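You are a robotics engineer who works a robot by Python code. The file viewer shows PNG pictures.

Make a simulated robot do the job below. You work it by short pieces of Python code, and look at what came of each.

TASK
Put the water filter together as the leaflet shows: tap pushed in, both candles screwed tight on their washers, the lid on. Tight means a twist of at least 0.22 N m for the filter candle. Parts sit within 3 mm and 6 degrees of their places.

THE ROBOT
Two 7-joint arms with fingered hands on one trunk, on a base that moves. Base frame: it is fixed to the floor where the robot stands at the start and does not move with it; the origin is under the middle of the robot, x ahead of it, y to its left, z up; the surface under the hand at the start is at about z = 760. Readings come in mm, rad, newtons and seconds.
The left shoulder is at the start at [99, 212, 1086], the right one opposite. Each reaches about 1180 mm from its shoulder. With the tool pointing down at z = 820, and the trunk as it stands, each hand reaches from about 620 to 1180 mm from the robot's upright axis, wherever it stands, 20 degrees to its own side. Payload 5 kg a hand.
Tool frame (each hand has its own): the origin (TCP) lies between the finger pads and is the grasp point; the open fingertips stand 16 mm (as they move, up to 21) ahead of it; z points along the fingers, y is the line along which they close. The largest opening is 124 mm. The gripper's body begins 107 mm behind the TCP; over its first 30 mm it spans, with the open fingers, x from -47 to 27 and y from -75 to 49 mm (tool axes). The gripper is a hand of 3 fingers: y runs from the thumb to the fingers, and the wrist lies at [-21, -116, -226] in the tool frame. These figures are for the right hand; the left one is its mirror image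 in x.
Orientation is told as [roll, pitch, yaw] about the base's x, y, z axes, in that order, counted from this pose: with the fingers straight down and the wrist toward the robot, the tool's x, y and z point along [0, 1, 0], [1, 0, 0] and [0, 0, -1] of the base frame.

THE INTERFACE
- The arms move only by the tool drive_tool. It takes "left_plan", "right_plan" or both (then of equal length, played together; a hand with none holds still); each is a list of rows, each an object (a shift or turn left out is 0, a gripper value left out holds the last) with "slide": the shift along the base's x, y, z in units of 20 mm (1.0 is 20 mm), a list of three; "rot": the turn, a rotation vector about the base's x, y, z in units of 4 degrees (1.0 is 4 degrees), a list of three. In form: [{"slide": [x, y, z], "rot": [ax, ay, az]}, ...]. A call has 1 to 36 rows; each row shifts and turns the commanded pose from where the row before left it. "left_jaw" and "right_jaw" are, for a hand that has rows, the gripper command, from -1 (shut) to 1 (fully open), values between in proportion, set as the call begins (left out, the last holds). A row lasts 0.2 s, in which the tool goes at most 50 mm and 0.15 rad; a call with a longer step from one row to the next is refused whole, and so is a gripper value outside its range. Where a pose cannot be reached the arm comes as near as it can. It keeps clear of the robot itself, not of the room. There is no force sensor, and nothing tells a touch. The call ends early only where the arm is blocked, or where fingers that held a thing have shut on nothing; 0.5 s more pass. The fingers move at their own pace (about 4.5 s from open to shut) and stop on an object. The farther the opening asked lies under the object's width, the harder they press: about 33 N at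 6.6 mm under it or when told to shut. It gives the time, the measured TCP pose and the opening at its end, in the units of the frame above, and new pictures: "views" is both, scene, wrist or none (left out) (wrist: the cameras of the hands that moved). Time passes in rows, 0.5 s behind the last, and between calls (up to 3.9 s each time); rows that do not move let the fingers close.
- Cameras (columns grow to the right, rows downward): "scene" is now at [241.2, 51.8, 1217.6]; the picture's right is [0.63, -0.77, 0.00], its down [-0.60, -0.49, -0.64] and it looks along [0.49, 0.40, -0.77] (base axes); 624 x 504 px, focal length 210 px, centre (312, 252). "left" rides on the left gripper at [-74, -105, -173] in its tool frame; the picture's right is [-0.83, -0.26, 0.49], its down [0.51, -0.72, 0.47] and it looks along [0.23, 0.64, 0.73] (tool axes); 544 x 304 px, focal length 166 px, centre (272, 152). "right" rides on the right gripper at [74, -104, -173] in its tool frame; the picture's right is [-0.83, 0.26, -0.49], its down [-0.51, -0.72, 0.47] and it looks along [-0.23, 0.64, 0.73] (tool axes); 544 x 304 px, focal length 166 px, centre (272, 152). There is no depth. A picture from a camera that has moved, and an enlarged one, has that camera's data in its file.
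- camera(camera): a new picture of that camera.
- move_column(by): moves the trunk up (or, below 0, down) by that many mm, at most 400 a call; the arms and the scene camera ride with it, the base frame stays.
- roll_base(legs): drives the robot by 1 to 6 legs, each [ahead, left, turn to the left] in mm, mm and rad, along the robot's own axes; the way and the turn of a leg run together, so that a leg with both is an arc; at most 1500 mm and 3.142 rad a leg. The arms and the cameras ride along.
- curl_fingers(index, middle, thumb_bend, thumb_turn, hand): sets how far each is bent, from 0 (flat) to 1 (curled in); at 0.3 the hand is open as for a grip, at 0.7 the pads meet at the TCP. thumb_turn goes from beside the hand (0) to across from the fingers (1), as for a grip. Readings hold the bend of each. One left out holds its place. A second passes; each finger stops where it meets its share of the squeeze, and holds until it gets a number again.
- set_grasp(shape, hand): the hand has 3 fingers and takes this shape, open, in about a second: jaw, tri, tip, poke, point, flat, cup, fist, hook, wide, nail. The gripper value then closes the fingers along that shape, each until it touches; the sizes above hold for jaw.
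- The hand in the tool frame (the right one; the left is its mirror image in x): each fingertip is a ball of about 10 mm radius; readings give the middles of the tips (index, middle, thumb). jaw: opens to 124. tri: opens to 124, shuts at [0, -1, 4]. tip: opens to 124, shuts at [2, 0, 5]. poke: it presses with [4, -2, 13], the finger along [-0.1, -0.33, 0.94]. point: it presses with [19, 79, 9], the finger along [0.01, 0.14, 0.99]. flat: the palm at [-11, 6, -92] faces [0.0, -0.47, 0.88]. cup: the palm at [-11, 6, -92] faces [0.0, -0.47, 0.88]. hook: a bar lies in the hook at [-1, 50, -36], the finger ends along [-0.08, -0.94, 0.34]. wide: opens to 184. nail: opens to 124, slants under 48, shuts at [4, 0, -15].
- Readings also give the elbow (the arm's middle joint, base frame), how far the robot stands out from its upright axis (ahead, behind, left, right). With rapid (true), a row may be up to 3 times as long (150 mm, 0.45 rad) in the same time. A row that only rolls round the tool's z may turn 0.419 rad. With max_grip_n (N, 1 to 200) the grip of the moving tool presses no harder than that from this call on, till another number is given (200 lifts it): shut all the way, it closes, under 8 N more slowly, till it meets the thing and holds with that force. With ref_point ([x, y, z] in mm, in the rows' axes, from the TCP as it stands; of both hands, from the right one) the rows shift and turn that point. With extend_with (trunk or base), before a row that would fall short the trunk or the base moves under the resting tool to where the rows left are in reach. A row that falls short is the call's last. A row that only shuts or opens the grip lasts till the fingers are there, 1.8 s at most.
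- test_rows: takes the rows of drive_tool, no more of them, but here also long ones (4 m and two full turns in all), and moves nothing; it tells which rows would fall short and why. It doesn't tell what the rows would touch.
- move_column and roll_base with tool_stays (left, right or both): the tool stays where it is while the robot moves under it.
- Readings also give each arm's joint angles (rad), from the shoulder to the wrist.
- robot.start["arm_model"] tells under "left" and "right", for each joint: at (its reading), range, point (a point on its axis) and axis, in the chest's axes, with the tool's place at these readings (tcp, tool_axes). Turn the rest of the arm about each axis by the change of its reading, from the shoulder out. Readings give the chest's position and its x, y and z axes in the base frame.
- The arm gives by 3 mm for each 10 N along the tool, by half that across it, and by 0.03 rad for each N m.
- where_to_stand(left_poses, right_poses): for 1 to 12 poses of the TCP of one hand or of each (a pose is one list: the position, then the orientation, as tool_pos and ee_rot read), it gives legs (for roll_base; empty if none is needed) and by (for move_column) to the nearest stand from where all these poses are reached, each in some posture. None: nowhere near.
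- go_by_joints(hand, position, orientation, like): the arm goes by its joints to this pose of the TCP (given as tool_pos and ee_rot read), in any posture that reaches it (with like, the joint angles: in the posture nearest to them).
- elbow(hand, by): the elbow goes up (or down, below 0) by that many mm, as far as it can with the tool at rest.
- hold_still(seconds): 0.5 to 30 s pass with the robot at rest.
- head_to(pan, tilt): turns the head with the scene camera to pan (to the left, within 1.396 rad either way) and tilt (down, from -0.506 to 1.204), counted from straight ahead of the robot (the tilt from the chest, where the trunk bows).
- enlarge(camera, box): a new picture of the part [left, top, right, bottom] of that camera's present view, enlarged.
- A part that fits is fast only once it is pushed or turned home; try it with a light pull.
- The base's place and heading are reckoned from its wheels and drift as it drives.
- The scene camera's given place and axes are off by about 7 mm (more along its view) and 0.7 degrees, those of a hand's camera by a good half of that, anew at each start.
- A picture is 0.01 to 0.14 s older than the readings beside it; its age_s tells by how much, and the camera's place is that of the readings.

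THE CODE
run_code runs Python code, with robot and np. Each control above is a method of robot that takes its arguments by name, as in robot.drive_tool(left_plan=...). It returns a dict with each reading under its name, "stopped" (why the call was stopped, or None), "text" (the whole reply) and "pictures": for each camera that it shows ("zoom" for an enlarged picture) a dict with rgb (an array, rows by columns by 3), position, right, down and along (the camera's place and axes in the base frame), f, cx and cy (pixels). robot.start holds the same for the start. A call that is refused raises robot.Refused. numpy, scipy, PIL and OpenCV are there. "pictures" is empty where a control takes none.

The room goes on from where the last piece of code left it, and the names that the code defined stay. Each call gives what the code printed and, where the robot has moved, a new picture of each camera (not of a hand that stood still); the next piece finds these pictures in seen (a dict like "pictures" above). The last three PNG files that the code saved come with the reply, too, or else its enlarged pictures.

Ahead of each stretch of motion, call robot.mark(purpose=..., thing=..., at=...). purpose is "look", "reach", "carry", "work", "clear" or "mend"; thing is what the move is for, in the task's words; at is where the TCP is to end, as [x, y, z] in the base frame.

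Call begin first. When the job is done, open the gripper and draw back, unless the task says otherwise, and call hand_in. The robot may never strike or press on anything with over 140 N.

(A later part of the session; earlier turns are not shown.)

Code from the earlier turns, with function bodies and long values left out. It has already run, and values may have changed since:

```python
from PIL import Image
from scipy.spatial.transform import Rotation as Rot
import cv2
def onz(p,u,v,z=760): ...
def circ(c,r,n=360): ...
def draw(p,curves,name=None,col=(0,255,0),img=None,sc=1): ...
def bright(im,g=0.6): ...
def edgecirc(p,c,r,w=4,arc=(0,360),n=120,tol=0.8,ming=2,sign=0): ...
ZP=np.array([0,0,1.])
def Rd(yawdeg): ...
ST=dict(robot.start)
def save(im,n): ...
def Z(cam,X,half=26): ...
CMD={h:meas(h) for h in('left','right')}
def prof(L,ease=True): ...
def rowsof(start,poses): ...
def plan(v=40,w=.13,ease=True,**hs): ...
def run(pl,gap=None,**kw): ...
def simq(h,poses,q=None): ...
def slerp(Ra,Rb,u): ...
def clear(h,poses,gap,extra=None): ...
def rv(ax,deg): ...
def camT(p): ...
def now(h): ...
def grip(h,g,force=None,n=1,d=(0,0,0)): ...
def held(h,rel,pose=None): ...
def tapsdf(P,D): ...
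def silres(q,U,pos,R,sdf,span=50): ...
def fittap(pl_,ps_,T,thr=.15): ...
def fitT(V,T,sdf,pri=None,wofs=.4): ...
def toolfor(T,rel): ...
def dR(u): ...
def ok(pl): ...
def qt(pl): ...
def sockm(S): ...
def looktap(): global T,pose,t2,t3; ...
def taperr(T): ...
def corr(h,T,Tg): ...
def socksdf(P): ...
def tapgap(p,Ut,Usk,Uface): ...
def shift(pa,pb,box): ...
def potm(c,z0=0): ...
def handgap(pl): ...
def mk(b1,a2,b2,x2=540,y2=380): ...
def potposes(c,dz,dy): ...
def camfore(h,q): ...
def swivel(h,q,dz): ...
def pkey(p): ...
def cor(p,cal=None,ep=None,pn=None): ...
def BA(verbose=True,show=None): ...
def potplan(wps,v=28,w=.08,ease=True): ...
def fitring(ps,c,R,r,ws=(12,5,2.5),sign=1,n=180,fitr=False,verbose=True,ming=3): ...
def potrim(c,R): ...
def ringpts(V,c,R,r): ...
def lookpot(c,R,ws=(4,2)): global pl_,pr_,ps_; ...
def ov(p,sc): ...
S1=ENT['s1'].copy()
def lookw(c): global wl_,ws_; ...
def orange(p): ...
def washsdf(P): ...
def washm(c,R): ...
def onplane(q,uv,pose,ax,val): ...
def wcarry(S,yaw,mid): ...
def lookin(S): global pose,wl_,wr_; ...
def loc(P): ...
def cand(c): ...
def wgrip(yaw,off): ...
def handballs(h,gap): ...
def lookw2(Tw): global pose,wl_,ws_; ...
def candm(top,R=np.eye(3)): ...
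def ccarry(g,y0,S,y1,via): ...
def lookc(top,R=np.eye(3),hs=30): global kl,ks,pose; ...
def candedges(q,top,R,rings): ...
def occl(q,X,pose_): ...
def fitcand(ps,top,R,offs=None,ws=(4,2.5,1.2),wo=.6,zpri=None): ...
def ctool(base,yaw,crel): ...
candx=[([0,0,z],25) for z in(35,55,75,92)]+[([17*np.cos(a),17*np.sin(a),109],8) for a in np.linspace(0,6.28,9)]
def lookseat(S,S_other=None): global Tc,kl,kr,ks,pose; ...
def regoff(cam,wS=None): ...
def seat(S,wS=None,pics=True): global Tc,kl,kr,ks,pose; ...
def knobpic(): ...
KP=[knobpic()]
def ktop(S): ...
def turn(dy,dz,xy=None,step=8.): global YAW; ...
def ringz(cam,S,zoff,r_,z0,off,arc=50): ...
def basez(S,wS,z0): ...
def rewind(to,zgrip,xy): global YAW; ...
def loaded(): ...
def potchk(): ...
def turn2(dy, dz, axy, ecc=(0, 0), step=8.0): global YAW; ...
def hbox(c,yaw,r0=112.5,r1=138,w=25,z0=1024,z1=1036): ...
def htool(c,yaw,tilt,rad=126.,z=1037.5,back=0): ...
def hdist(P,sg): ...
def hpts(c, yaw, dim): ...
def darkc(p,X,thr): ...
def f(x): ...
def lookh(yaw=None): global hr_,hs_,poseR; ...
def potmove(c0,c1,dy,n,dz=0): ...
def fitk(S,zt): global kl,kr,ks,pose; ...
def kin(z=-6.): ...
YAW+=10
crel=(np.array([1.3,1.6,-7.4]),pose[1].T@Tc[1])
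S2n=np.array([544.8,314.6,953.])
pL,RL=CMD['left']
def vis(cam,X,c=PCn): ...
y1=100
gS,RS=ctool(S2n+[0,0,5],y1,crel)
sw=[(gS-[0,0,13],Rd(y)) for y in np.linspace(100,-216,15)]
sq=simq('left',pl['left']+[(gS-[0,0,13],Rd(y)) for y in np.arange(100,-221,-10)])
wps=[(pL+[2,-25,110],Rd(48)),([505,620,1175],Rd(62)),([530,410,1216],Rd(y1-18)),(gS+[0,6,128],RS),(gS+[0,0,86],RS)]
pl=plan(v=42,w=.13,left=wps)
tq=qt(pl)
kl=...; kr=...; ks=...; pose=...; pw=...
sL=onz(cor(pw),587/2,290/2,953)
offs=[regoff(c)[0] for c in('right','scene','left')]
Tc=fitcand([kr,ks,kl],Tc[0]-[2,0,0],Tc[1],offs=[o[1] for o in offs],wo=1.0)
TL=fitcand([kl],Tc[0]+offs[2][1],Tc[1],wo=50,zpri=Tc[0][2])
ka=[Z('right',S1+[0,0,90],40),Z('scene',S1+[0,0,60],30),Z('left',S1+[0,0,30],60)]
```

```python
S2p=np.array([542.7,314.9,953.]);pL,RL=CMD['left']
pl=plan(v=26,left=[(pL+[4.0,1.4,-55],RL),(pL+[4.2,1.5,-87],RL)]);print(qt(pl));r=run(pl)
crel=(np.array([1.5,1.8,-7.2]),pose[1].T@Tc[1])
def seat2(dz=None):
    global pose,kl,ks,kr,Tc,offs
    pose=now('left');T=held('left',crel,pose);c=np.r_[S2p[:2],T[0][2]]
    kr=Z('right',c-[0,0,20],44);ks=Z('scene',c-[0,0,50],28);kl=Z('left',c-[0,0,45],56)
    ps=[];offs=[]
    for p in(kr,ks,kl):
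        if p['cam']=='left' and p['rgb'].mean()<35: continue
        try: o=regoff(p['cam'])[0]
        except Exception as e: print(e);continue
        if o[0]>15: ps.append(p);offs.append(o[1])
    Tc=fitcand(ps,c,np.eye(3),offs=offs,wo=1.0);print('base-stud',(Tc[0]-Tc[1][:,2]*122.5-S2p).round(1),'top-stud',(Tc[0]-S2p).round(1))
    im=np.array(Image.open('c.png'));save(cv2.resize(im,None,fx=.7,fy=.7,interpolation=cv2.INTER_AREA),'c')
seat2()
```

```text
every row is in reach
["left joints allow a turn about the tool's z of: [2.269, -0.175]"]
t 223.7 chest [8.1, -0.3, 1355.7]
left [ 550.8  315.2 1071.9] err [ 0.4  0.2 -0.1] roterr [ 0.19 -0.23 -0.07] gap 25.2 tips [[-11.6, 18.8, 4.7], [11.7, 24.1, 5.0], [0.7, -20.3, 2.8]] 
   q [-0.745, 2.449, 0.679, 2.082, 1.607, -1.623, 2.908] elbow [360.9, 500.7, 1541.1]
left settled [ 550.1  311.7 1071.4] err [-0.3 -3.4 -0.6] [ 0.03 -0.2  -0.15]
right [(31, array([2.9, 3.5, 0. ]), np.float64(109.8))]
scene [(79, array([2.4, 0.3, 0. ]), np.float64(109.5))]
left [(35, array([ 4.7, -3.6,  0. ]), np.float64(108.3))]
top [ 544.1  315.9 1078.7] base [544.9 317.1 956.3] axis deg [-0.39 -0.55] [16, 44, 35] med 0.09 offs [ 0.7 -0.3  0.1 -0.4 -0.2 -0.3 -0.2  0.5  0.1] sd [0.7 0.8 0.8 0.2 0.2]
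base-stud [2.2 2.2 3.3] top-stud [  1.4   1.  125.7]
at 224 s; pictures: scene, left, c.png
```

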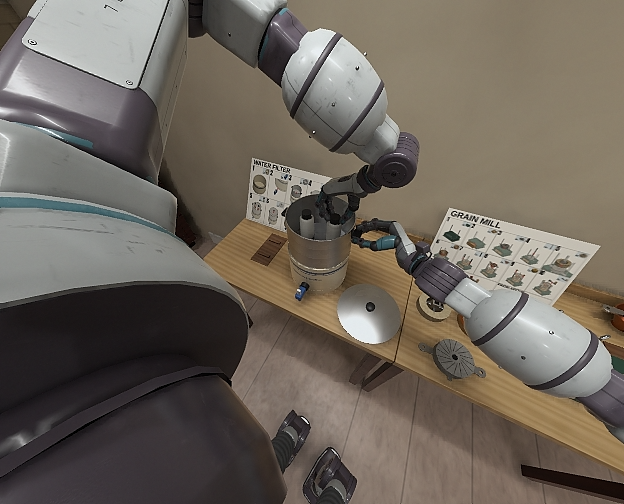

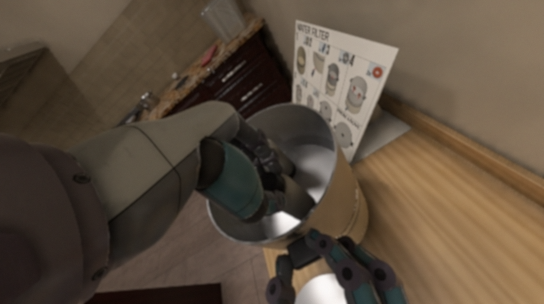

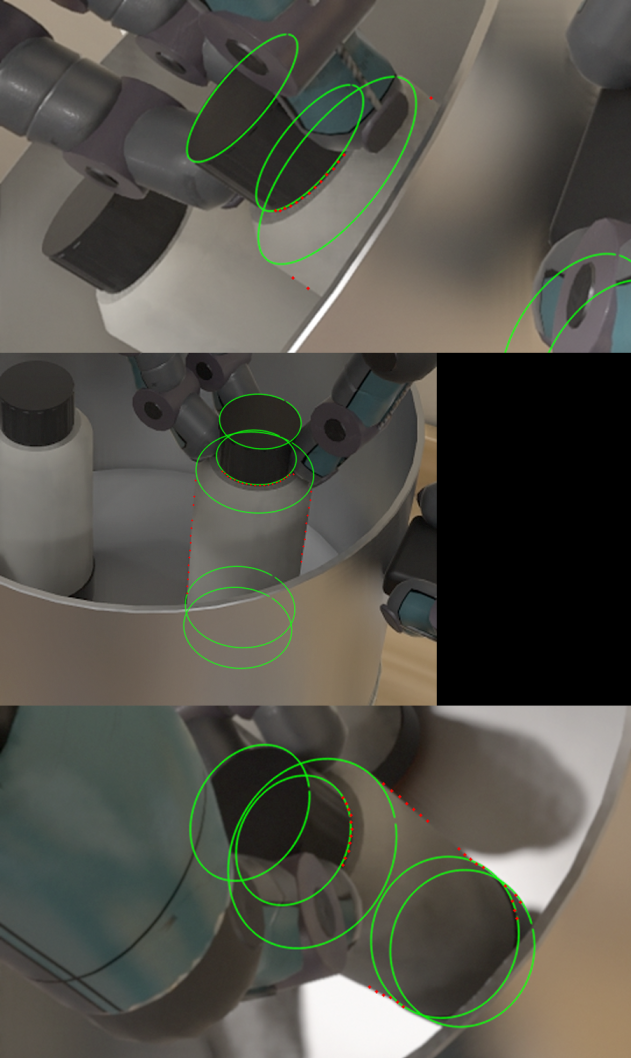

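```python
pL,RL=CMD['left'];d=np.array([-1.8,-1.8,0])
r=run({'left':[(pL+d+[0,0,-z],RL) for z in(1,4,7.5,10)]});seat2()
```

```text
["left joints allow a turn about the tool's z of: [2.269, -0.175]"]
t 225.0 chest [8.1, -0.3, 1355.7]
left [ 548.5  310.7 1063.3] err [-0.1 -2.5  1.3] roterr [ 0.3  -0.21 -0.07] gap 25.2 tips [[-11.6, 18.8, 4.7], [11.7, 24.1, 5.0], [0.7, -20.3, 2.8]] 
   q [-0.761, 2.457, 0.675, 2.084, 1.602, -1.613, 2.925] elbow [364.9, 498.5, 1538.0]
left settled [ 546.7  308.2 1062.3] err [-1.9 -5.   0.3] [ 0.15 -0.21 -0.15]
right [(39, array([2. , 2.7, 0. ]), np.float64(110.2))]
scene [(67, array([2.4, 0.2, 0. ]), np.float64(109.4))]
left [(40, array([ 3.8, -4.1,  0. ]), np.float64(108.1))]
top [ 541.8  313.4 1068.8] base [542.8 315.4 946.3] axis deg [-0.45 -0.96] [12, 39, 32] med 0.09 offs [ 0.9 -0.   0.2  0.2 -0.7 -0.  -1.1  0.7 -0.2] sd [0.7 0.9 0.8 0.2 0.3]
base-stud [ 0.1  0.5 -6.7] top-stud [ -0.9  -1.5 115.8]
at 225 s; pictures: scene, left, c.png
```

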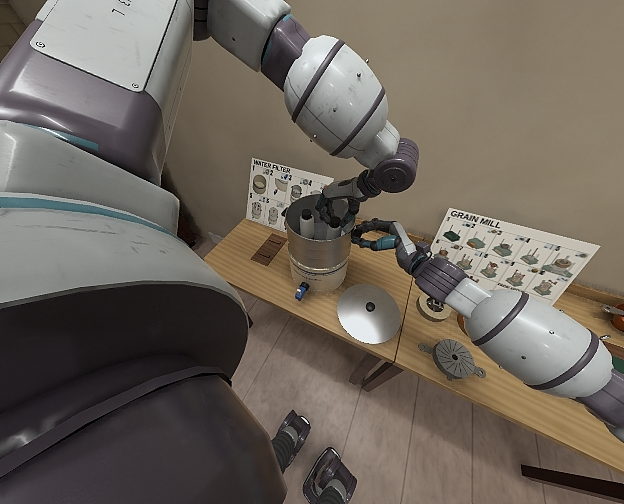

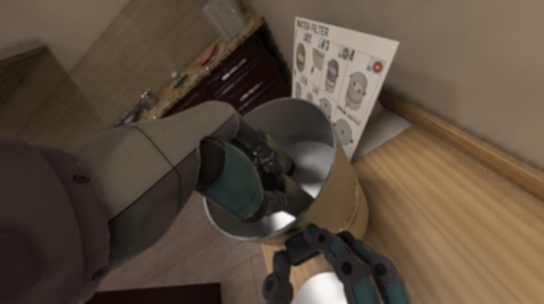

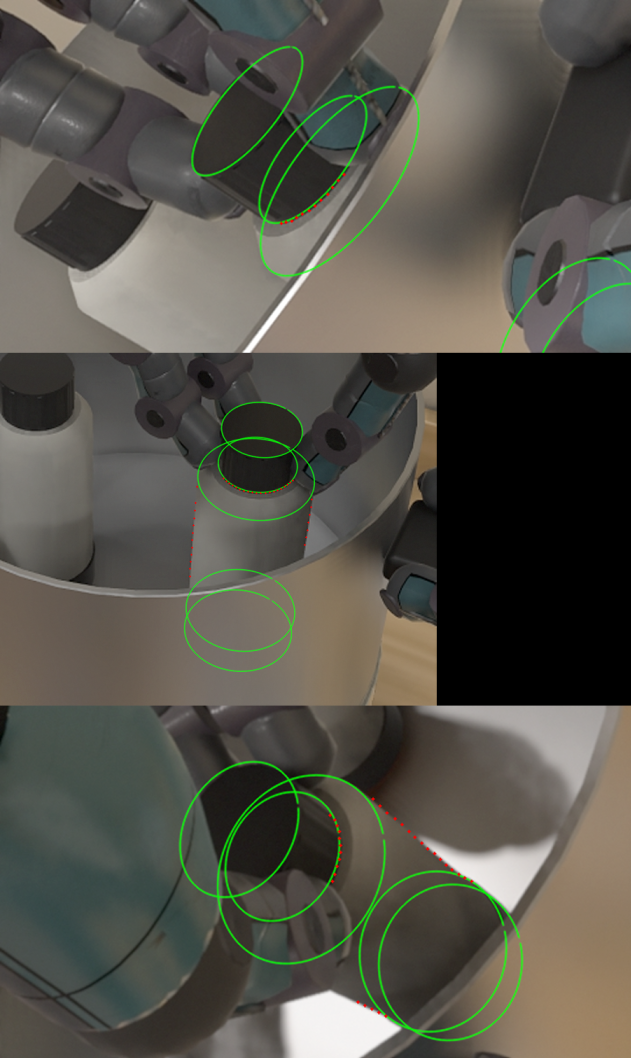

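```python
def turn3(dy,dz,axy,ecc=(0,0),step=8.4,nc=12):
    global YAW
    p,R=CMD['left'];n=int(np.ceil(abs(dy)/step));e=lambda y:ecc[0]*np.array([np.cos(np.radians(y+ecc[1])),np.sin(np.radians(y+ecc[1])),0])
    k0=p+e(YAW);k1=np.array([*axy,p[2]+dz])
    ps=[(k0+(k1-k0)*np.array([min(1,i/min(n,nc))]*2+[i/n])-e(YAW+dy*i/n),rv(ZP,dy*i/n)@R) for i in range(1,n+1)];tq=qt({'left':ps})
    if 'every' not in tq: print(tq);return None
    r=run({'left':ps});YAW+=dy;print('yaw',YAW,'cam/forearm',camfore('left',ST['left_joint angles'])[:2]);KP.append(knobpic());save(np.vstack(KP[-3:]),'k');return r
pL,RL=CMD['left'];robot.mark(purpose='work',thing='filter candle',at=[546,316,1057.5])
r=run({'left':[(pL+[.4,.6,-1.8],RL),(pL+[.7,1.2,-3.2],RL)]});KP.append(knobpic())
YAW=100;r=turn3(-150,-.7,[546.0,316.0],(2.2,40));seat2();p=potchk()
```

```text
["left joints allow a turn about the tool's z of: [2.269, -0.175]"]
t 226.0 chest [7.7, -0.4, 1355.7]
left [ 548.7  312.  1060.4] err [-0.6 -2.4  1.6] roterr [ 0.16 -0.06 -0.07] gap 25.5 tips [[-11.6, 18.8, 4.7], [13.2, 24.5, 4.1], [1.4, -21.4, 2.9]] 
   q [-0.763, 2.456, 0.674, 2.079, 1.599, -1.609, 2.92] elbow [364.0, 497.7, 1538.9]
["left joints allow a turn about the tool's z of: [6.283, -2.618]"]
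t 230.1 chest [7.8, -0.4, 1355.2]
left [ 541.8  314.4 1060.5] err [-2.  -2.   2.4] roterr [ 0.16  0.02 -0.  ] gap 25.5 tips [[-11.6, 18.8, 4.7], [12.3, 22.0, 4.1], [-1.3, -22.1, 2.8]] 
   q [-0.302, 2.452, -0.127, 2.157, 0.899, 0.222, 0.841] elbow [248.3, 520.2, 1648.5]
yaw -50 cam/forearm (-35, 104)
left settled [ 542.3  313.4 1060.6] err [-1.6 -3.   2.4] [ 0.29  0.1  -0.04]
right [(37, array([3.1, 2.1, 0. ]), np.float64(109.4))]
scene [(65, array([2.9, 0.6, 0. ]), np.float64(109.4))]
left [(44, array([ 1.1, -0.7,  0. ]), np.float64(108.8))]
top [ 543.   314.5 1067.7] base [542.6 314.2 945.2] axis deg [0.21 0.12] [11, 36, 65] med 0.11 offs [ 0.5  0.1  0.4 -0.3 -0.  -0.5 -0.2 -0.1  0.1] sd [0.8 0.8 0.9 0.2 0.2]
base-stud [-0.1 -0.7 -7.8] top-stud [  0.3  -0.4 114.7]
crock scene 60 [530.5 363.6 115.4] 0.22
pot1 scene 30 [531.7 362.5 109.6] 0.25
at 230 s; pictures: scene, left, k.png, c.png
```

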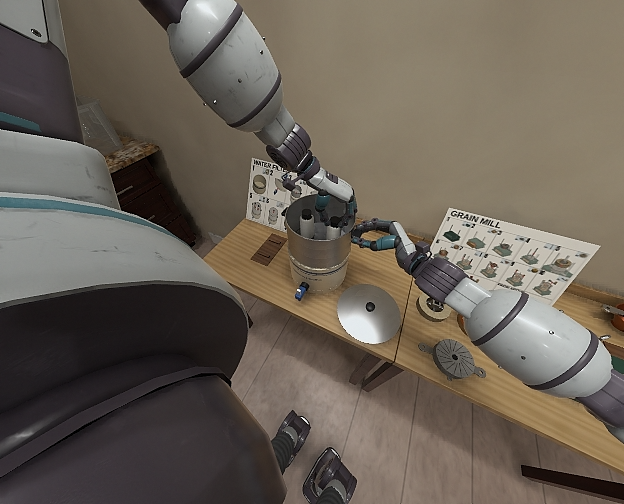

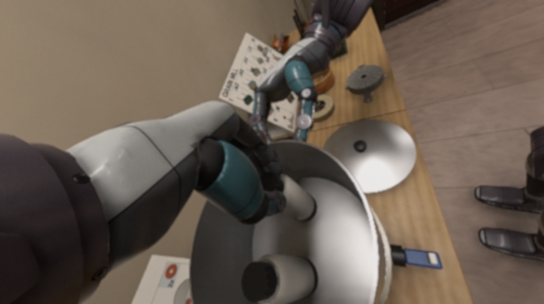

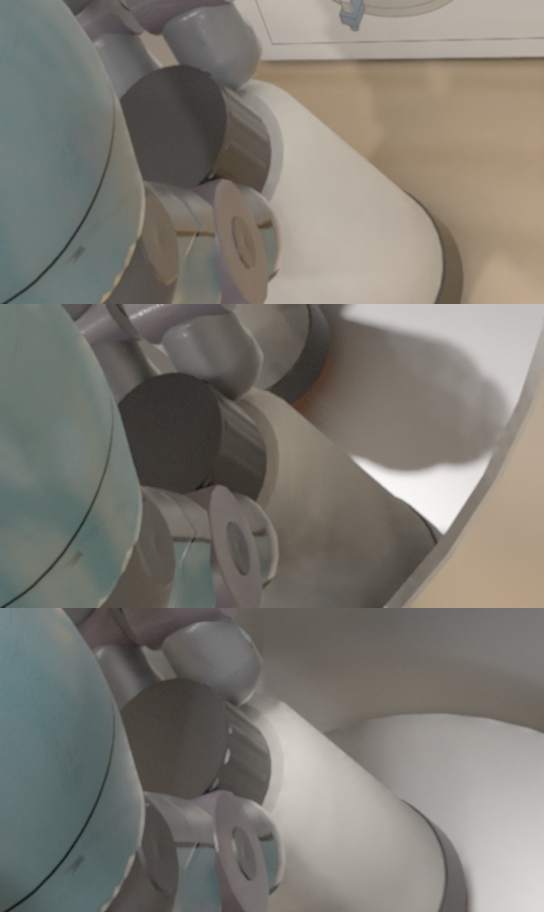

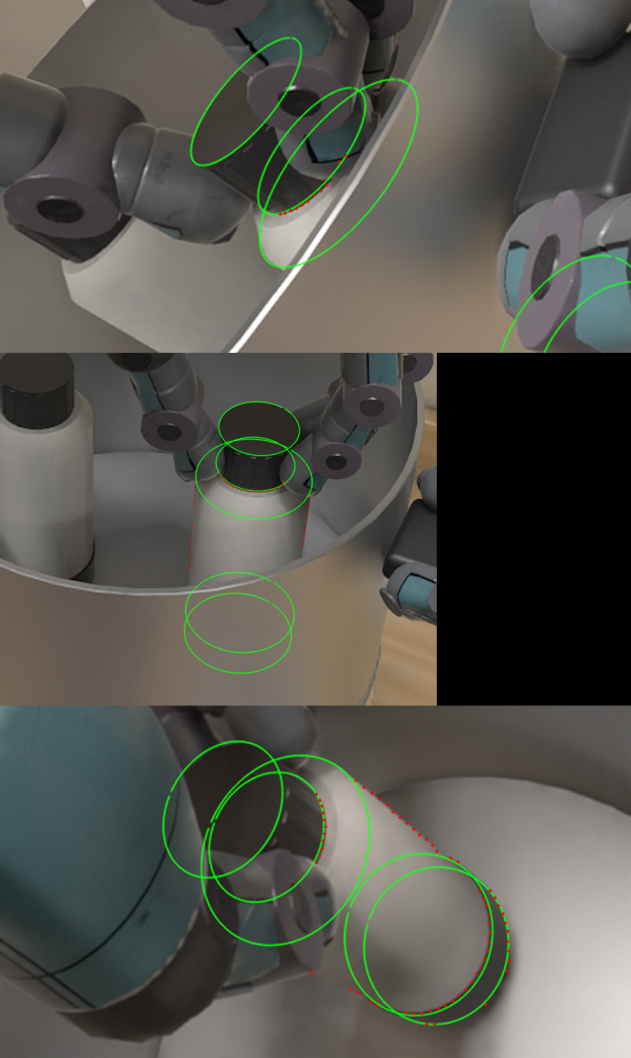

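```python
pL,RL=CMD['left'];ys=np.arange(-10,-421,-10);ps=[(pL,rv(ZP,y)@RL) for y in ys]
sq=simq('left',ps)
for y,s in list(zip(ys,sq))[1::2]: print(YAW+y,s[0],s[3].round(),round(float(s[1]),3),camfore('left',s[0])[:2])
print(qt({'left':ps[:36]}))
print(robot.start['arm_model']['left']['range'])
```

```text
-70 [-0.363  2.426 -0.066  2.032  0.344  0.464  1.112] [ 259.  527. 1628.] 0.0 (-10, 109)
-90 [-0.445  2.345  0.086  1.921 -0.04   0.704  1.203] [ 267.  551. 1590.] 0.0 (15, 109)
-110 [-0.566  2.284  0.289  1.826 -0.299  0.959  1.173] [ 282.  566. 1549.] 0.0 (37, 103)
-130 [-0.679  2.292  0.447  1.757 -0.449  1.184  1.035] [ 306.  560. 1525.] 0.0 (47, 99)
-150 [-0.749  2.341  0.539  1.719 -0.567  1.357  0.85 ] [ 333.  542. 1517.] 0.0 (46, 100)
-170 [-0.785  2.397  0.589  1.72  -0.697  1.481  0.651] [ 354.  521. 1517.] 0.0 (36, 104)
-190 [-0.796  2.445  0.618  1.757 -0.847  1.56   0.45 ] [ 369.  502. 1521.] 0.0 (21, 108)
-210 [-0.79   2.478  0.635  1.826 -1.019  1.6    0.254] [ 376.  489. 1528.] 0.0 (4, 110)
-230 [-0.773  2.492  0.641  1.921 -1.21   1.608  0.063] [ 376.  484. 1537.] 0.0 (-14, 109)
-250 [-0.747  2.484  0.635  2.032 -1.419  1.589 -0.125] [ 369.  487. 1544.] 0.0 (-33, 105)
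-270 [-0.714  2.455  0.614  2.146 -1.643  1.545 -0.32 ] [ 356.  499. 1550.] 0.0 (-53, 96)
-290 [-0.671  2.4    0.571  2.251 -1.879  1.471 -0.532] [ 334.  520. 1553.] 0.0 (-72, 83)
-310 [-0.615  2.316  0.505  2.334 -2.114  1.356 -0.776] [ 301.  551. 1550.] 0.0 (-92, 61)
-330 [-0.547  2.201  0.427  2.38  -2.316  1.189 -1.068] [ 258.  589. 1536.] 0.0 (-106, 28)
-350 [-0.471  2.062  0.356  2.38  -2.418  0.97  -1.435] [ 206.  627. 1509.] 0.0 (-108, 18)
-370 [-0.378  1.965  0.27   2.334 -2.349  0.705 -1.881] [ 166.  649. 1488.] 0.0 (-92, 60)
-390 [-0.269  2.09   0.075  2.251 -2.118  0.318 -2.317] [ 174.  625. 1543.] 0.0 (-64, 89)
-410 [-0.311  2.454 -0.128  2.146 -2.233 -0.234 -2.31 ] [ 248.  518. 1646.] 0.0 (-35, 104)
-430 [-0.376  2.528 -0.131  2.032 -2.55  -0.514 -2.241] [ 279.  490. 1649.] 0.0 (-12, 109)
-450 [-0.445  2.566 -0.087  1.921 -2.763 -0.745 -2.295] [ 306.  474. 1639.] 0.003 (3, 110)
-470 [-0.512  2.566 -0.046  1.825 -2.862 -0.948 -2.429] [ 326.  473. 1620.] 0.105 (9, 109)
every row is in reach
[[-1.15192, 2.96706], [-0.40143, 2.56563], [-2.56563, 2.56563], [0.03491, 2.51327], [-2.86234, 2.86234], [-2.00713, 2.00713], [-3.00197, 3.00197]]
at 230 s; pictures: scene
```

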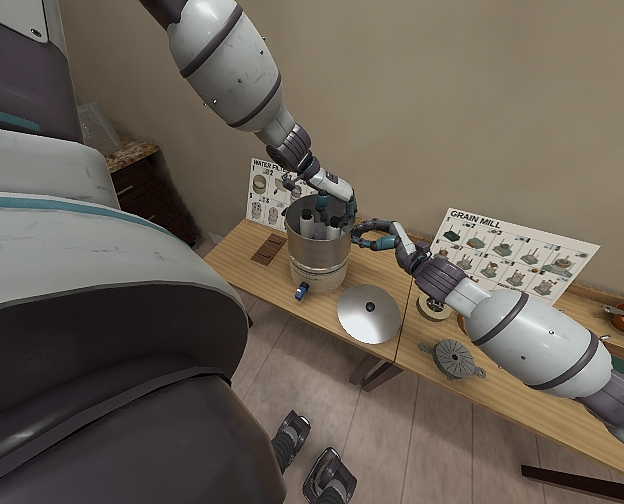

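```python
def qt(pl):
    n=len(next(iter(pl.values())));k=int(np.ceil(n/36));idx=sorted(set(list(range(n-1,-1,-k))))
    return robot.test_rows(**{h+'_plan':rowsof(CMD[h],[ps[i] for i in idx]) for h,ps in pl.items()})['text'].split('\n')[0]
r=turn3(-345,-1.3,[545.8,316.3],(2.2,40));seat2()
```

```text
["left joints allow a turn about the tool's z of: [1.745, -5.411]"]
["left joints allow a turn about the tool's z of: [1.047, -6.283]"]
t 239.6 chest [7.1, 0.1, 1357.6]
left [ 540.1  313.9 1058.8] err [-3.5 -2.2  2. ] roterr [-0.01 -0.17  0.53] gap 24.5 tips [[-11.8, 18.1, 3.3], [11.6, 22.1, 3.7], [0.2, -21.9, 2.9]] 
   q [-0.269, 2.222, -0.012, 2.239, -2.267, 0.152, -2.166] elbow [196.9, 593.3, 1587.9]
yaw -395 cam/forearm (-58, 93)
left settled [ 540.1  314.  1058. ] err [-3.5 -2.1  1.1] [0.06 0.01 0.5 ]
right [(22, array([1.7, 0.9, 0. ]), np.float64(108.5))]
scene [(69, array([1.9, 1.9, 0. ]), np.float64(109.5))]
left [(47, array([-2. ,  0.4,  0. ]), np.float64(108.0))]
top [ 543.3  314.9 1065.1] base [542.7 314.4 942.6] axis deg [0.3  0.23] [7, 31, 74] med 0.12 offs [ 0.1  0.3  0.6 -0.4 -0.  -0.4  0.3 -0.3 -0.3] sd [0.8 0.8 0.9 0.1 0.2]
base-stud [ -0.   -0.5 -10.4] top-stud [  0.6   0.  112.1]
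at 240 s; pictures: scene, left, k.png, c.png
```

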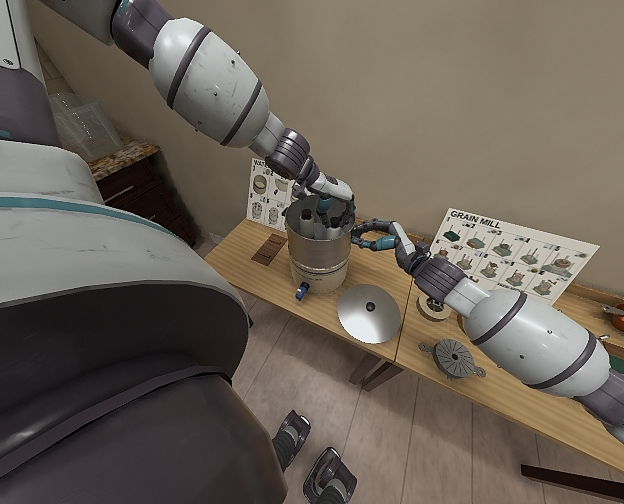

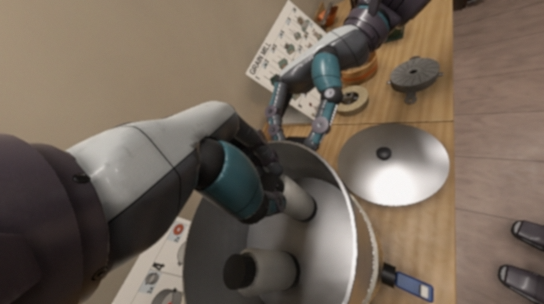

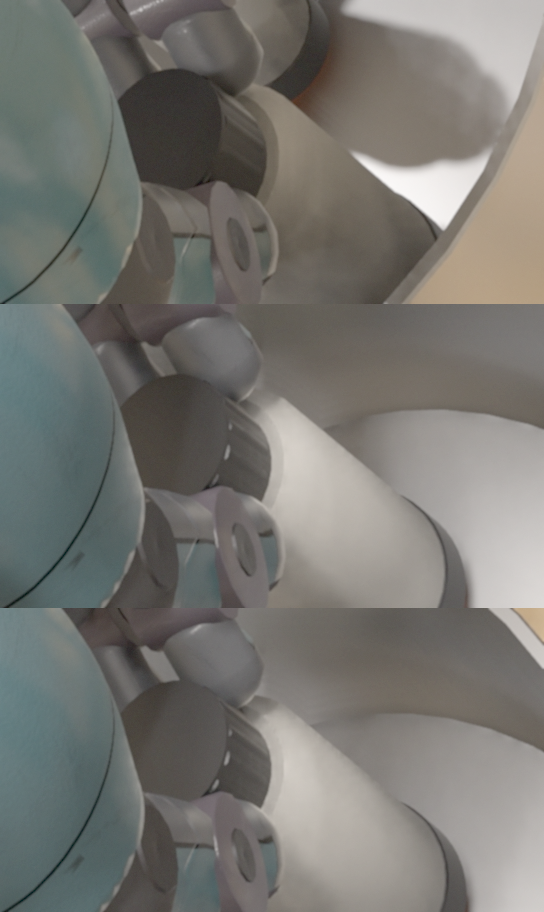

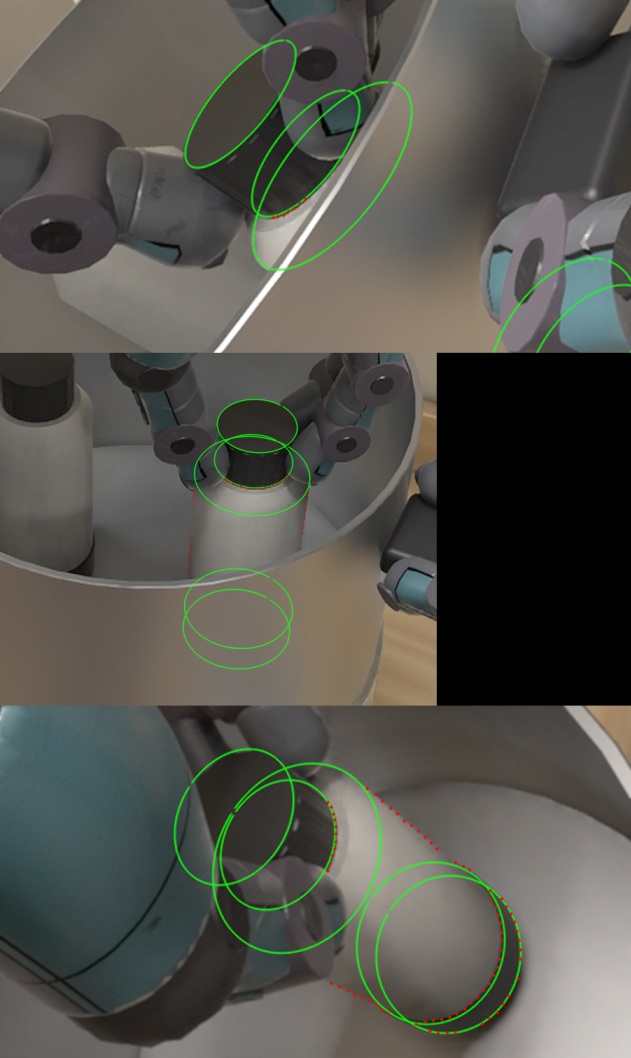

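```python
def rewind2(to,xy,zg):
    global YAW
    p,R=CMD['left'];r=run({'left':[(p+[0,0,1.5],R),(p+[0,0,3.5],R),(p+[0,0,5],R)]},gap={'left':46})
    p,R=CMD['left'];dy=to-YAW;us=prof(dy/17);ps=[(p,R@rv(ZP,-dy*u)) for u in us]
    pe=np.array([*xy,zg]);ps+=[(p+(pe-p)*u,slerp(ps[-1][1],Rd(to),u)) for u in(.6,1)];tq=qt({'left':ps});print(tq);clear('left',ps,46)
    if 'every' not in tq: return False
    r=run({'left':ps});YAW=to;return not r['stopped']
def knobin(zt):
    global pose,kl
    pose=now('left');c=np.r_[pose[0][:2],zt];kl=Z('left',c,40);U,x,sd=edgecirc(cor(kl),c,16,w=5,sign=0,tol=.3);o=pose[1].T@(np.r_[x[:2],zt]-pose[0]);print('knob',len(U),x.round(1),'in tool',o.round(1));KP.append(knobpic());save(np.vstack(KP[-3:]),'k');return o
print(CMD['left'][0])
print(rewind2(-48,[545.8,316.0],1056.8));o=knobin(1065.1)
```

```text
[ 543.608  316.108 1056.827]
["left joints allow a turn about the tool's z of: [1.047, -6.283]"]
t 240.7 chest [7.5, 0.2, 1357.6]
left [ 542.5  315.3 1065.6] err [-1.1 -0.8  3.8] roterr [-0.01 -0.17  0.53] gap 45.1 tips [[-12.0, 32.3, 3.4], [12.5, 33.2, 5.5], [0.3, -33.9, 2.8]] 
   q [-0.257, 2.241, -0.024, 2.236, -2.255, 0.136, -2.164] elbow [195.4, 588.7, 1597.6]
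every row is in reach
left clearance {'cA': (28, 'row', 6, 'ball', 8), 'pot': (5, 'row', 23, 'ball', 7)}
["left joints allow a turn about the tool's z of: [6.109, -0.349]"]
t 246.1 chest [5.4, -1.3, 1359.5]
left [ 545.6  315.2 1059.7] err [-0.2 -0.8  2.9] roterr [ 0.04 -0.04  0.44] gap 46.3 tips [[-11.9, 33.5, 4.4], [11.9, 32.3, 3.7], [0.0, -34.3, 4.4]] 
   q [-0.332, 2.21, 0.056, 2.14, -0.883, 0.197, 2.573] elbow [209.3, 592.7, 1579.8]
True
left settled [ 546.6  314.1 1058.5] err [ 0.8 -1.9  1.7] [0.01 0.05 0.43]
knob 32 [542.9 314.9  16.4] in tool [-2.2 -3.1 -6.6]
at 246 s; pictures: scene, left, k.png
```

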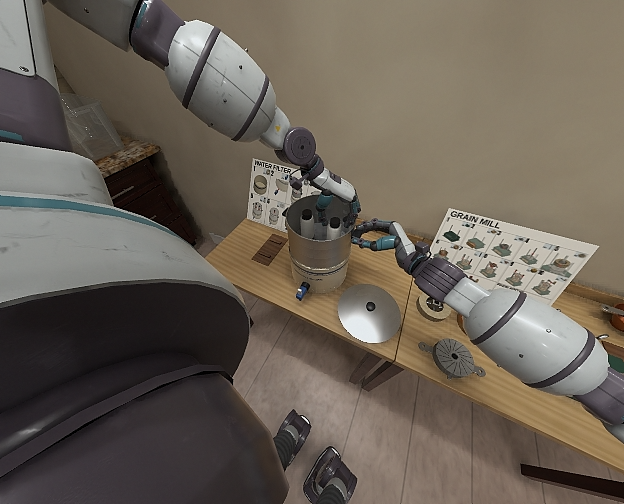

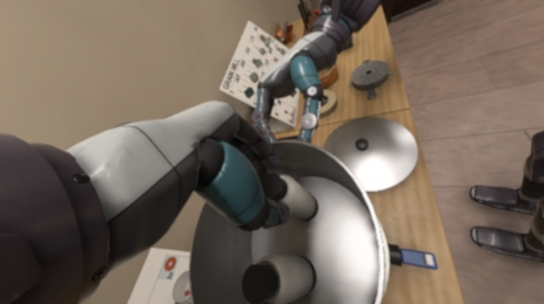

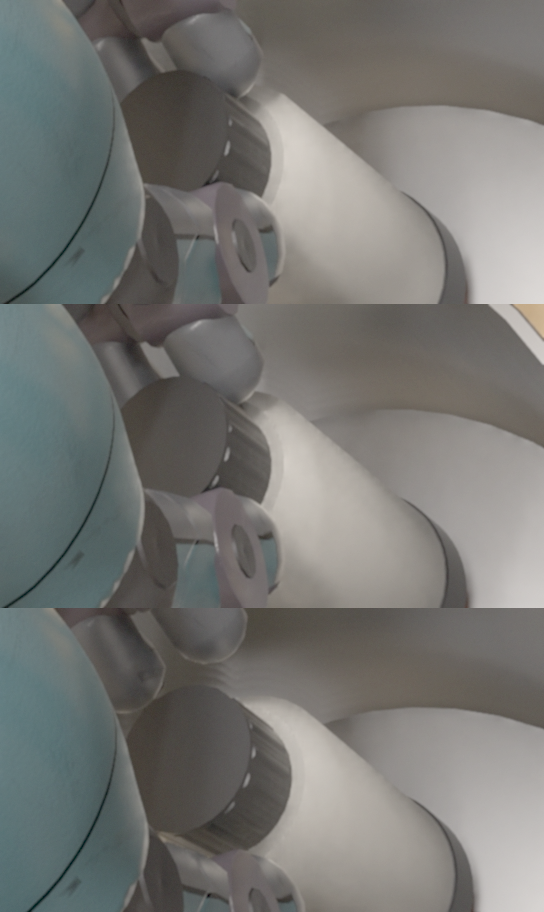

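```python
r=grip('left',19.5,28,n=4,d=CMD['left'][1]@np.array([-.4,-1.8,0]));o=knobin(1065.1)
pL,RL=CMD['left'];ys=np.arange(-10,-421,-10);ps=[(pL,rv(ZP,y)@RL) for y in ys]
sq=simq('left',ps)
for y,s in list(zip(ys,sq))[2::3]: print(YAW+y,s[0],s[3].round(),round(float(s[1]),3),camfore('left',s[0])[:2])
print(qt({'left':ps[:36]}),pL);p=potchk()
```

```text
["left joints allow a turn about the tool's z of: [6.109, -0.349]"]
t 247.6 chest [4.9, 0.4, 1359.8]
left [ 542.7  317.  1058.3] err [-1.6 -0.1  1.5] roterr [ 0.04 -0.04  0.44] gap 26.1 tips [[-12.3, 21.1, 3.5], [12.2, 19.1, 3.3], [-0.7, -22.8, 2.9]] 
   q [-0.325, 2.204, 0.049, 2.143, -0.885, 0.199, 2.569] elbow [207.0, 597.5, 1581.2]
left settled [ 543.   317.1 1057.7] err [-1.3  0.1  0.9] [0.09 0.13 0.46]
knob 47 [541.2 315.5  15.7] in tool [-2.5 -0.  -7.4]
-78 [-0.535  2.057  0.364  1.975 -0.67   0.657  1.902] [ 210.  629. 1503.] 0.0 (21, 108)
-108 [-0.676  2.159  0.488  1.835 -0.543  0.986  1.409] [ 262.  601. 1505.] 0.0 (49, 98)
-138 [-0.754  2.289  0.543  1.747 -0.571  1.25   1.025] [ 314.  560. 1514.] 0.0 (51, 97)
-168 [-0.798  2.389  0.591  1.734 -0.72   1.439  0.697] [ 349.  525. 1520.] 0.0 (38, 103)
-198 [-0.806  2.453  0.624  1.798 -0.942  1.542  0.388] [ 367.  500. 1528.] 0.0 (14, 109)
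-228 [-0.786  2.479  0.636  1.923 -1.213  1.569  0.092] [ 370.  490. 1539.] 0.0 (-13, 109)
-258 [-0.746  2.46   0.621  2.081 -1.522  1.535 -0.202] [ 358.  497. 1550.] 0.0 (-43, 101)
-288 [-0.687  2.39   0.566  2.233 -1.858  1.437 -0.523] [ 329.  525. 1555.] 0.0 (-73, 82)
-318 [-0.604  2.263  0.469  2.336 -2.181  1.25  -0.91 ] [ 280.  570. 1548.] 0.0 (-100, 45)
-348 [-0.502  2.087  0.365  2.352 -2.362  0.956 -1.422] [ 213.  622. 1518.] 0.0 (-108, 18)
-378 [-0.37   2.023  0.214  2.275 -2.208  0.547 -2.081] [ 174.  639. 1515.] 0.0 (-80, 76)
-408 [-0.349  2.483 -0.114  2.135 -2.248 -0.21  -2.238] [ 257.  508. 1653.] 0.0 (-35, 104)
-438 [-0.437  2.566 -0.103  1.975 -2.674 -0.595 -2.206] [ 297.  476. 1649.] 0.003 (-5, 110)
-468 [-0.53   2.566 -0.043  1.834 -2.862 -0.901 -2.386] [ 324.  474. 1624.] 0.125 (8, 110)
every row is in reach [ 544.298  317.07  1056.8  ]
crock scene 52 [530.8 363.5 115.6] 0.23
pot1 scene 66 [532.4 364.5 109.4] 0.17
at 248 s; pictures: scene, left, k.png
```

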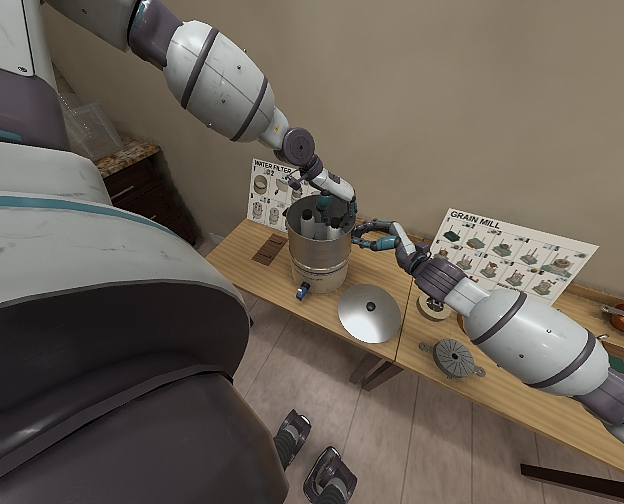

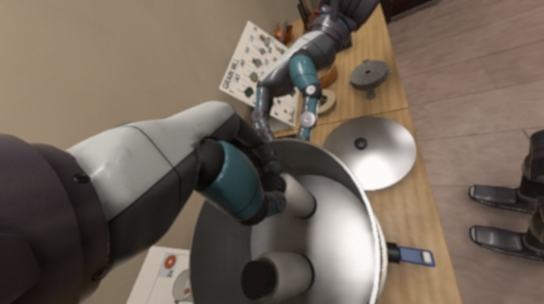

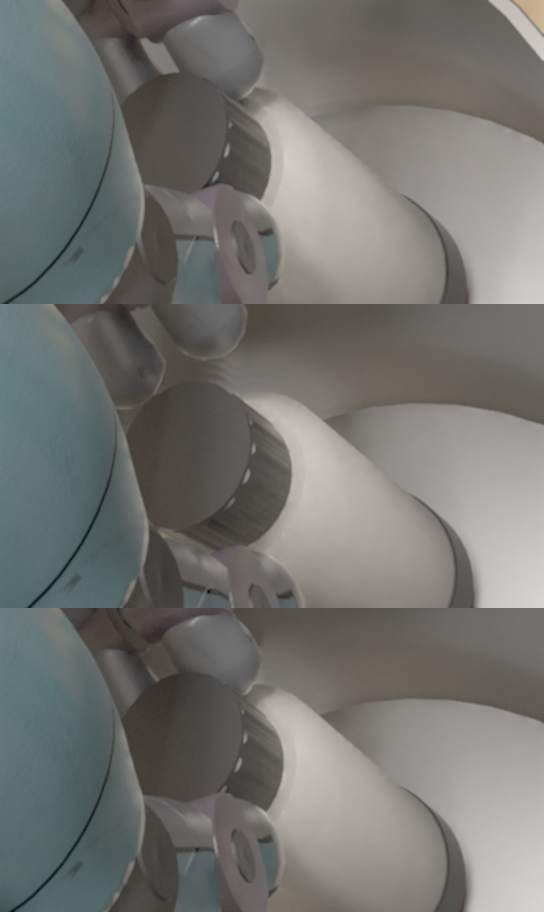

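```python
robot.mark(purpose='work',thing='filter candle',at=[544,316,1055.4])
r=turn3(-340,-1.4,[544.4,315.9],(.8,10));seat2();print(loaded())
```

```text
["left joints allow a turn about the tool's z of: [1.047, -5.411]"]
["left joints allow a turn about the tool's z of: [1.047, -5.934]"]
t 256.9 chest [5.6, -0.0, 1358.6]
left [ 545.2  315.4 1057. ] err [ 1.6 -0.7  1.6] roterr [ 0.12 -0.39  0.33] gap 25.8 tips [[-11.8, 20.2, 3.7], [11.8, 21.3, 2.5], [0.0, -22.3, 3.0]] 
   q [-0.316, 2.108, 0.106, 2.246, -2.112, 0.356, -2.267] elbow [183.5, 621.2, 1550.4]
yaw -388 cam/forearm (-66, 87)
left settled [ 542.5  314.1 1056.8] err [-1.2 -2.   1.4] [ 0.11 -0.35  0.4 ]
right [(26, array([3.6, 3.4, 0. ]), np.float64(109.5))]
scene [(61, array([2.9, 1.3, 0. ]), np.float64(109.5))]
left [(44, array([-0.8, -1.9,  0. ]), np.float64(108.6))]
top [ 543.5  314.9 1063.3] base [542.9 314.2 940.8] axis deg [0.27 0.32] [4, 32, 71] med 0.1 offs [ 0.6  0.1  0.4 -0.6  0.  -0.2  0.1 -0.1 -0.2] sd [0.9 0.8 1.  0.1 0.2]
base-stud [  0.2  -0.7 -12.2] top-stud [  0.8   0.  110.3]
False
at 257 s; pictures: scene, left, k.png, c.png
```

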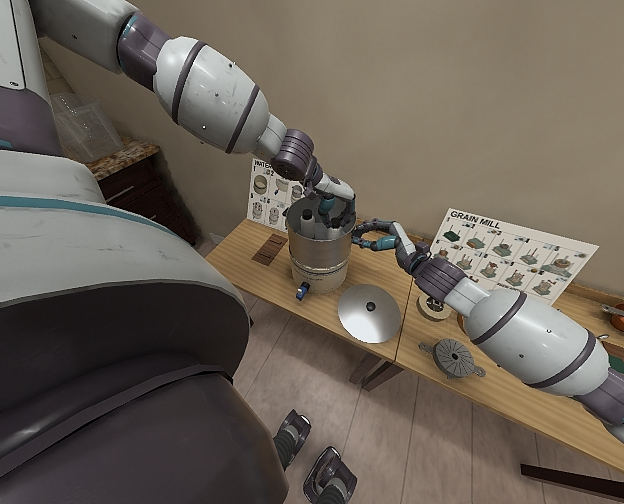

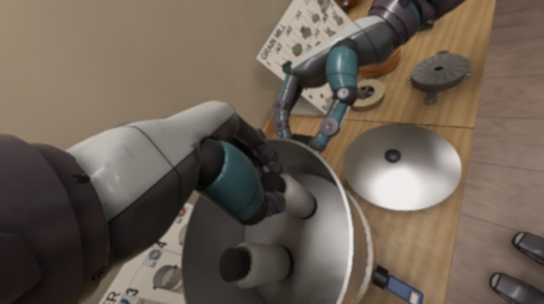

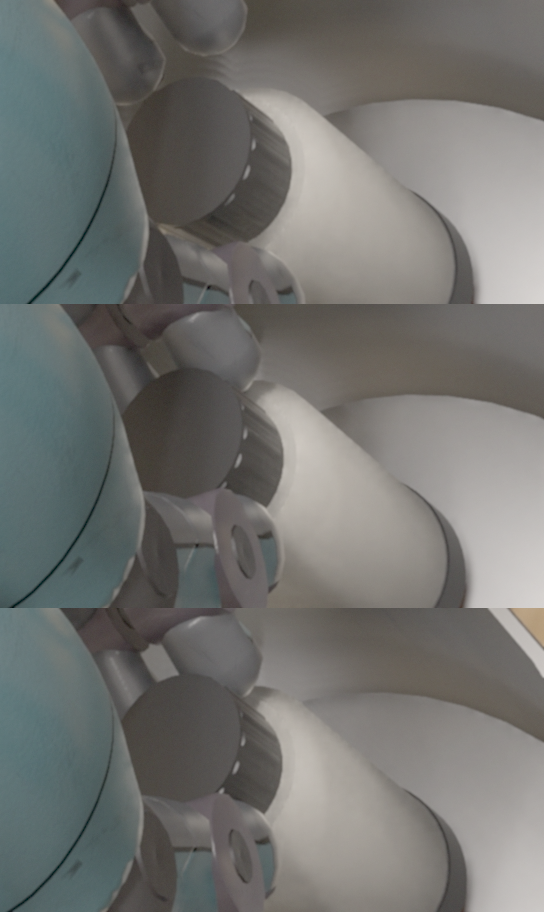

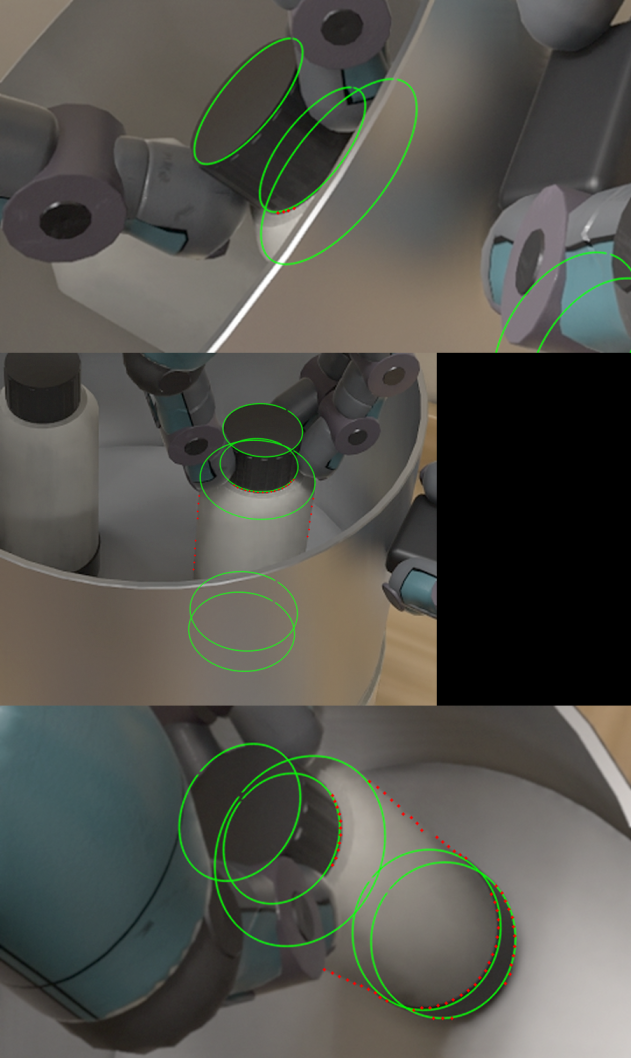

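```python
print(rewind2(-58,[545.0,316.8],1055.3));o=knobin(1063.3)
```

```text
["left joints allow a turn about the tool's z of: [1.047, -6.283]"]
t 258.1 chest [5.7, -0.5, 1358.7]
left [ 541.3  313.6 1063.2] err [-2.3 -2.5  2.8] roterr [-0.08 -0.28  0.56] gap 43.5 tips [[-12.6, 32.0, 5.3], [12.0, 33.2, 3.6], [1.2, -34.1, 3.7]] 
   q [-0.298, 2.119, 0.099, 2.251, -2.094, 0.354, -2.267] elbow [180.4, 617.2, 1553.9]
every row is in reach
left clearance {'cA': (27, 'row', 6, 'ball', 8), 'pot': (4, 'row', 17, 'ball', 8)}
["left joints allow a turn about the tool's z of: [5.934, -0.524]"]
t 263.2 chest [6.0, -0.1, 1358.2]
left [ 544.8  315.8 1057.7] err [-0.2 -1.   2.4] roterr [ 0.09 -0.15  0.48] gap 44.3 tips [[-11.3, 31.7, 4.5], [12.0, 33.0, 4.8], [-0.1, -33.7, 4.2]] 
   q [-0.394, 2.046, 0.222, 2.091, -0.946, 0.421, 2.435] elbow [186.0, 634.8, 1515.8]
True
left settled [ 545.4  316.1 1059. ] err [ 0.4 -0.7  3.7] [ 0.02 -0.22  0.52]
knob 44 [543.4 314.8  15.9] in tool [-2.4  0.1 -4.4]
at 263 s; pictures: scene, left, k.png
```

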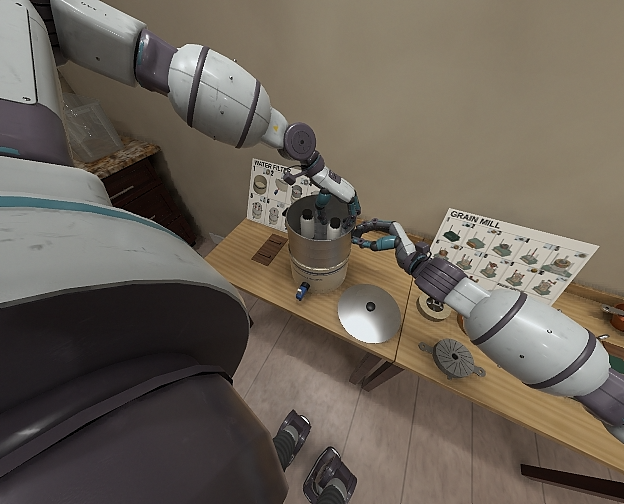

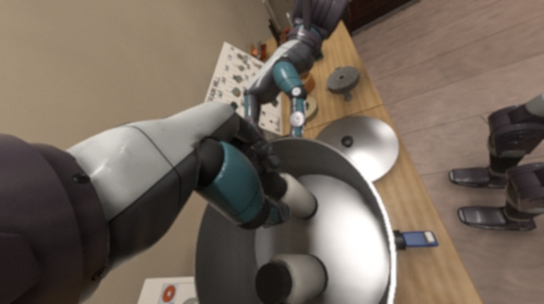

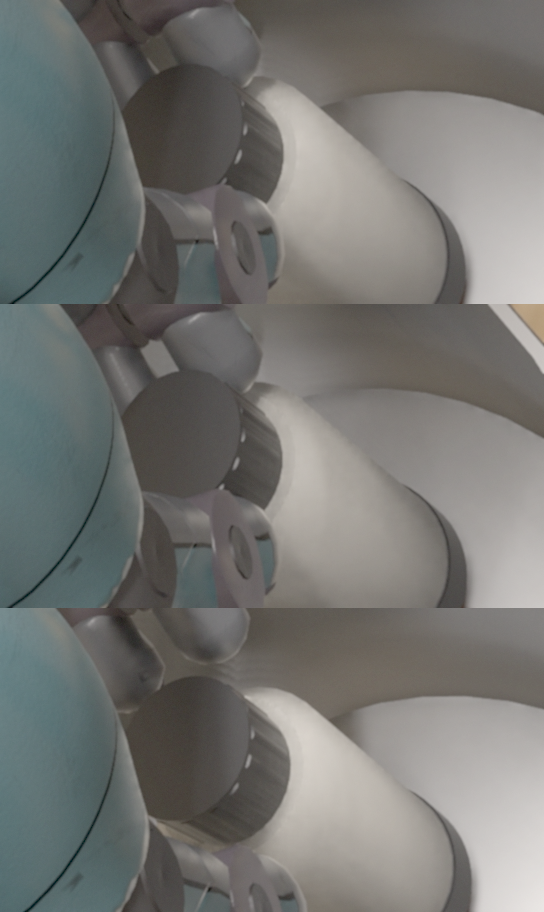

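```python
r=grip('left',18.5,33,n=4,d=CMD['left'][1]@np.array([-.3,-.6,1.0]));KP.append(knobpic())
ax=CMD['left'][0][:2].copy();robot.mark(purpose='work',thing='filter candle',at=[*ax.round(1),1053.5])
r=turn3(-130,-.5,ax);print(loaded());seat2()
```

```text
["left joints allow a turn about the tool's z of: [5.934, -0.524]"]
t 264.7 chest [5.7, 0.3, 1358.2]
left [ 543.3  316.5 1058.3] err [-1.1 -0.6  4. ] roterr [-0.24 -0.69  0.48] gap 24.7 tips [[-12.2, 19.9, 4.5], [12.7, 23.1, 5.2], [-0.2, -22.1, 3.0]] 
   q [-0.393, 2.04, 0.216, 2.094, -0.949, 0.415, 2.431] elbow [185.5, 637.7, 1514.2]
["left joints allow a turn about the tool's z of: [3.665, -2.793]"]
t 268.6 chest [8.0, -0.1, 1357.6]
left [ 546.1  315.4 1056.5] err [ 1.7 -1.7  2.7] roterr [-0.13  0.31  0.63] gap 24.2 tips [[-12.2, 19.9, 4.5], [12.9, 20.9, 3.9], [-0.4, -21.3, 2.9]] 
   q [-0.873, 2.36, 0.756, 1.77, -0.927, 1.602, 0.562] elbow [359.0, 531.4, 1491.1]
yaw -188 cam/forearm (34, 105)
False
left settled [ 546.4  313.8 1056.8] err [ 2.  -3.4  3. ] [-0.04  0.28  0.71]
right [(34, array([1.9, 3.2, 0. ]), np.float64(109.8))]
scene [(76, array([2.5, 0.9, 0. ]), np.float64(109.5))]
left [(56, array([3.8, 0.6, 0. ]), np.float64(108.5))]
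top [ 542.1  314.1 1062.8] base [542.2 314.9 940.3] axis deg [-0.05 -0.39] [0, 21, 74] med 0.17 offs [-0.   0.   0.   0.4  0.1  0.7 -0.4 -0.1 -0.7] sd [0.9 0.8 1.  0.1 0.2]
base-stud [ -0.5   0.  -12.7] top-stud [ -0.6  -0.8 109.8]
at 269 s; pictures: scene, left, k.png, c.png
```

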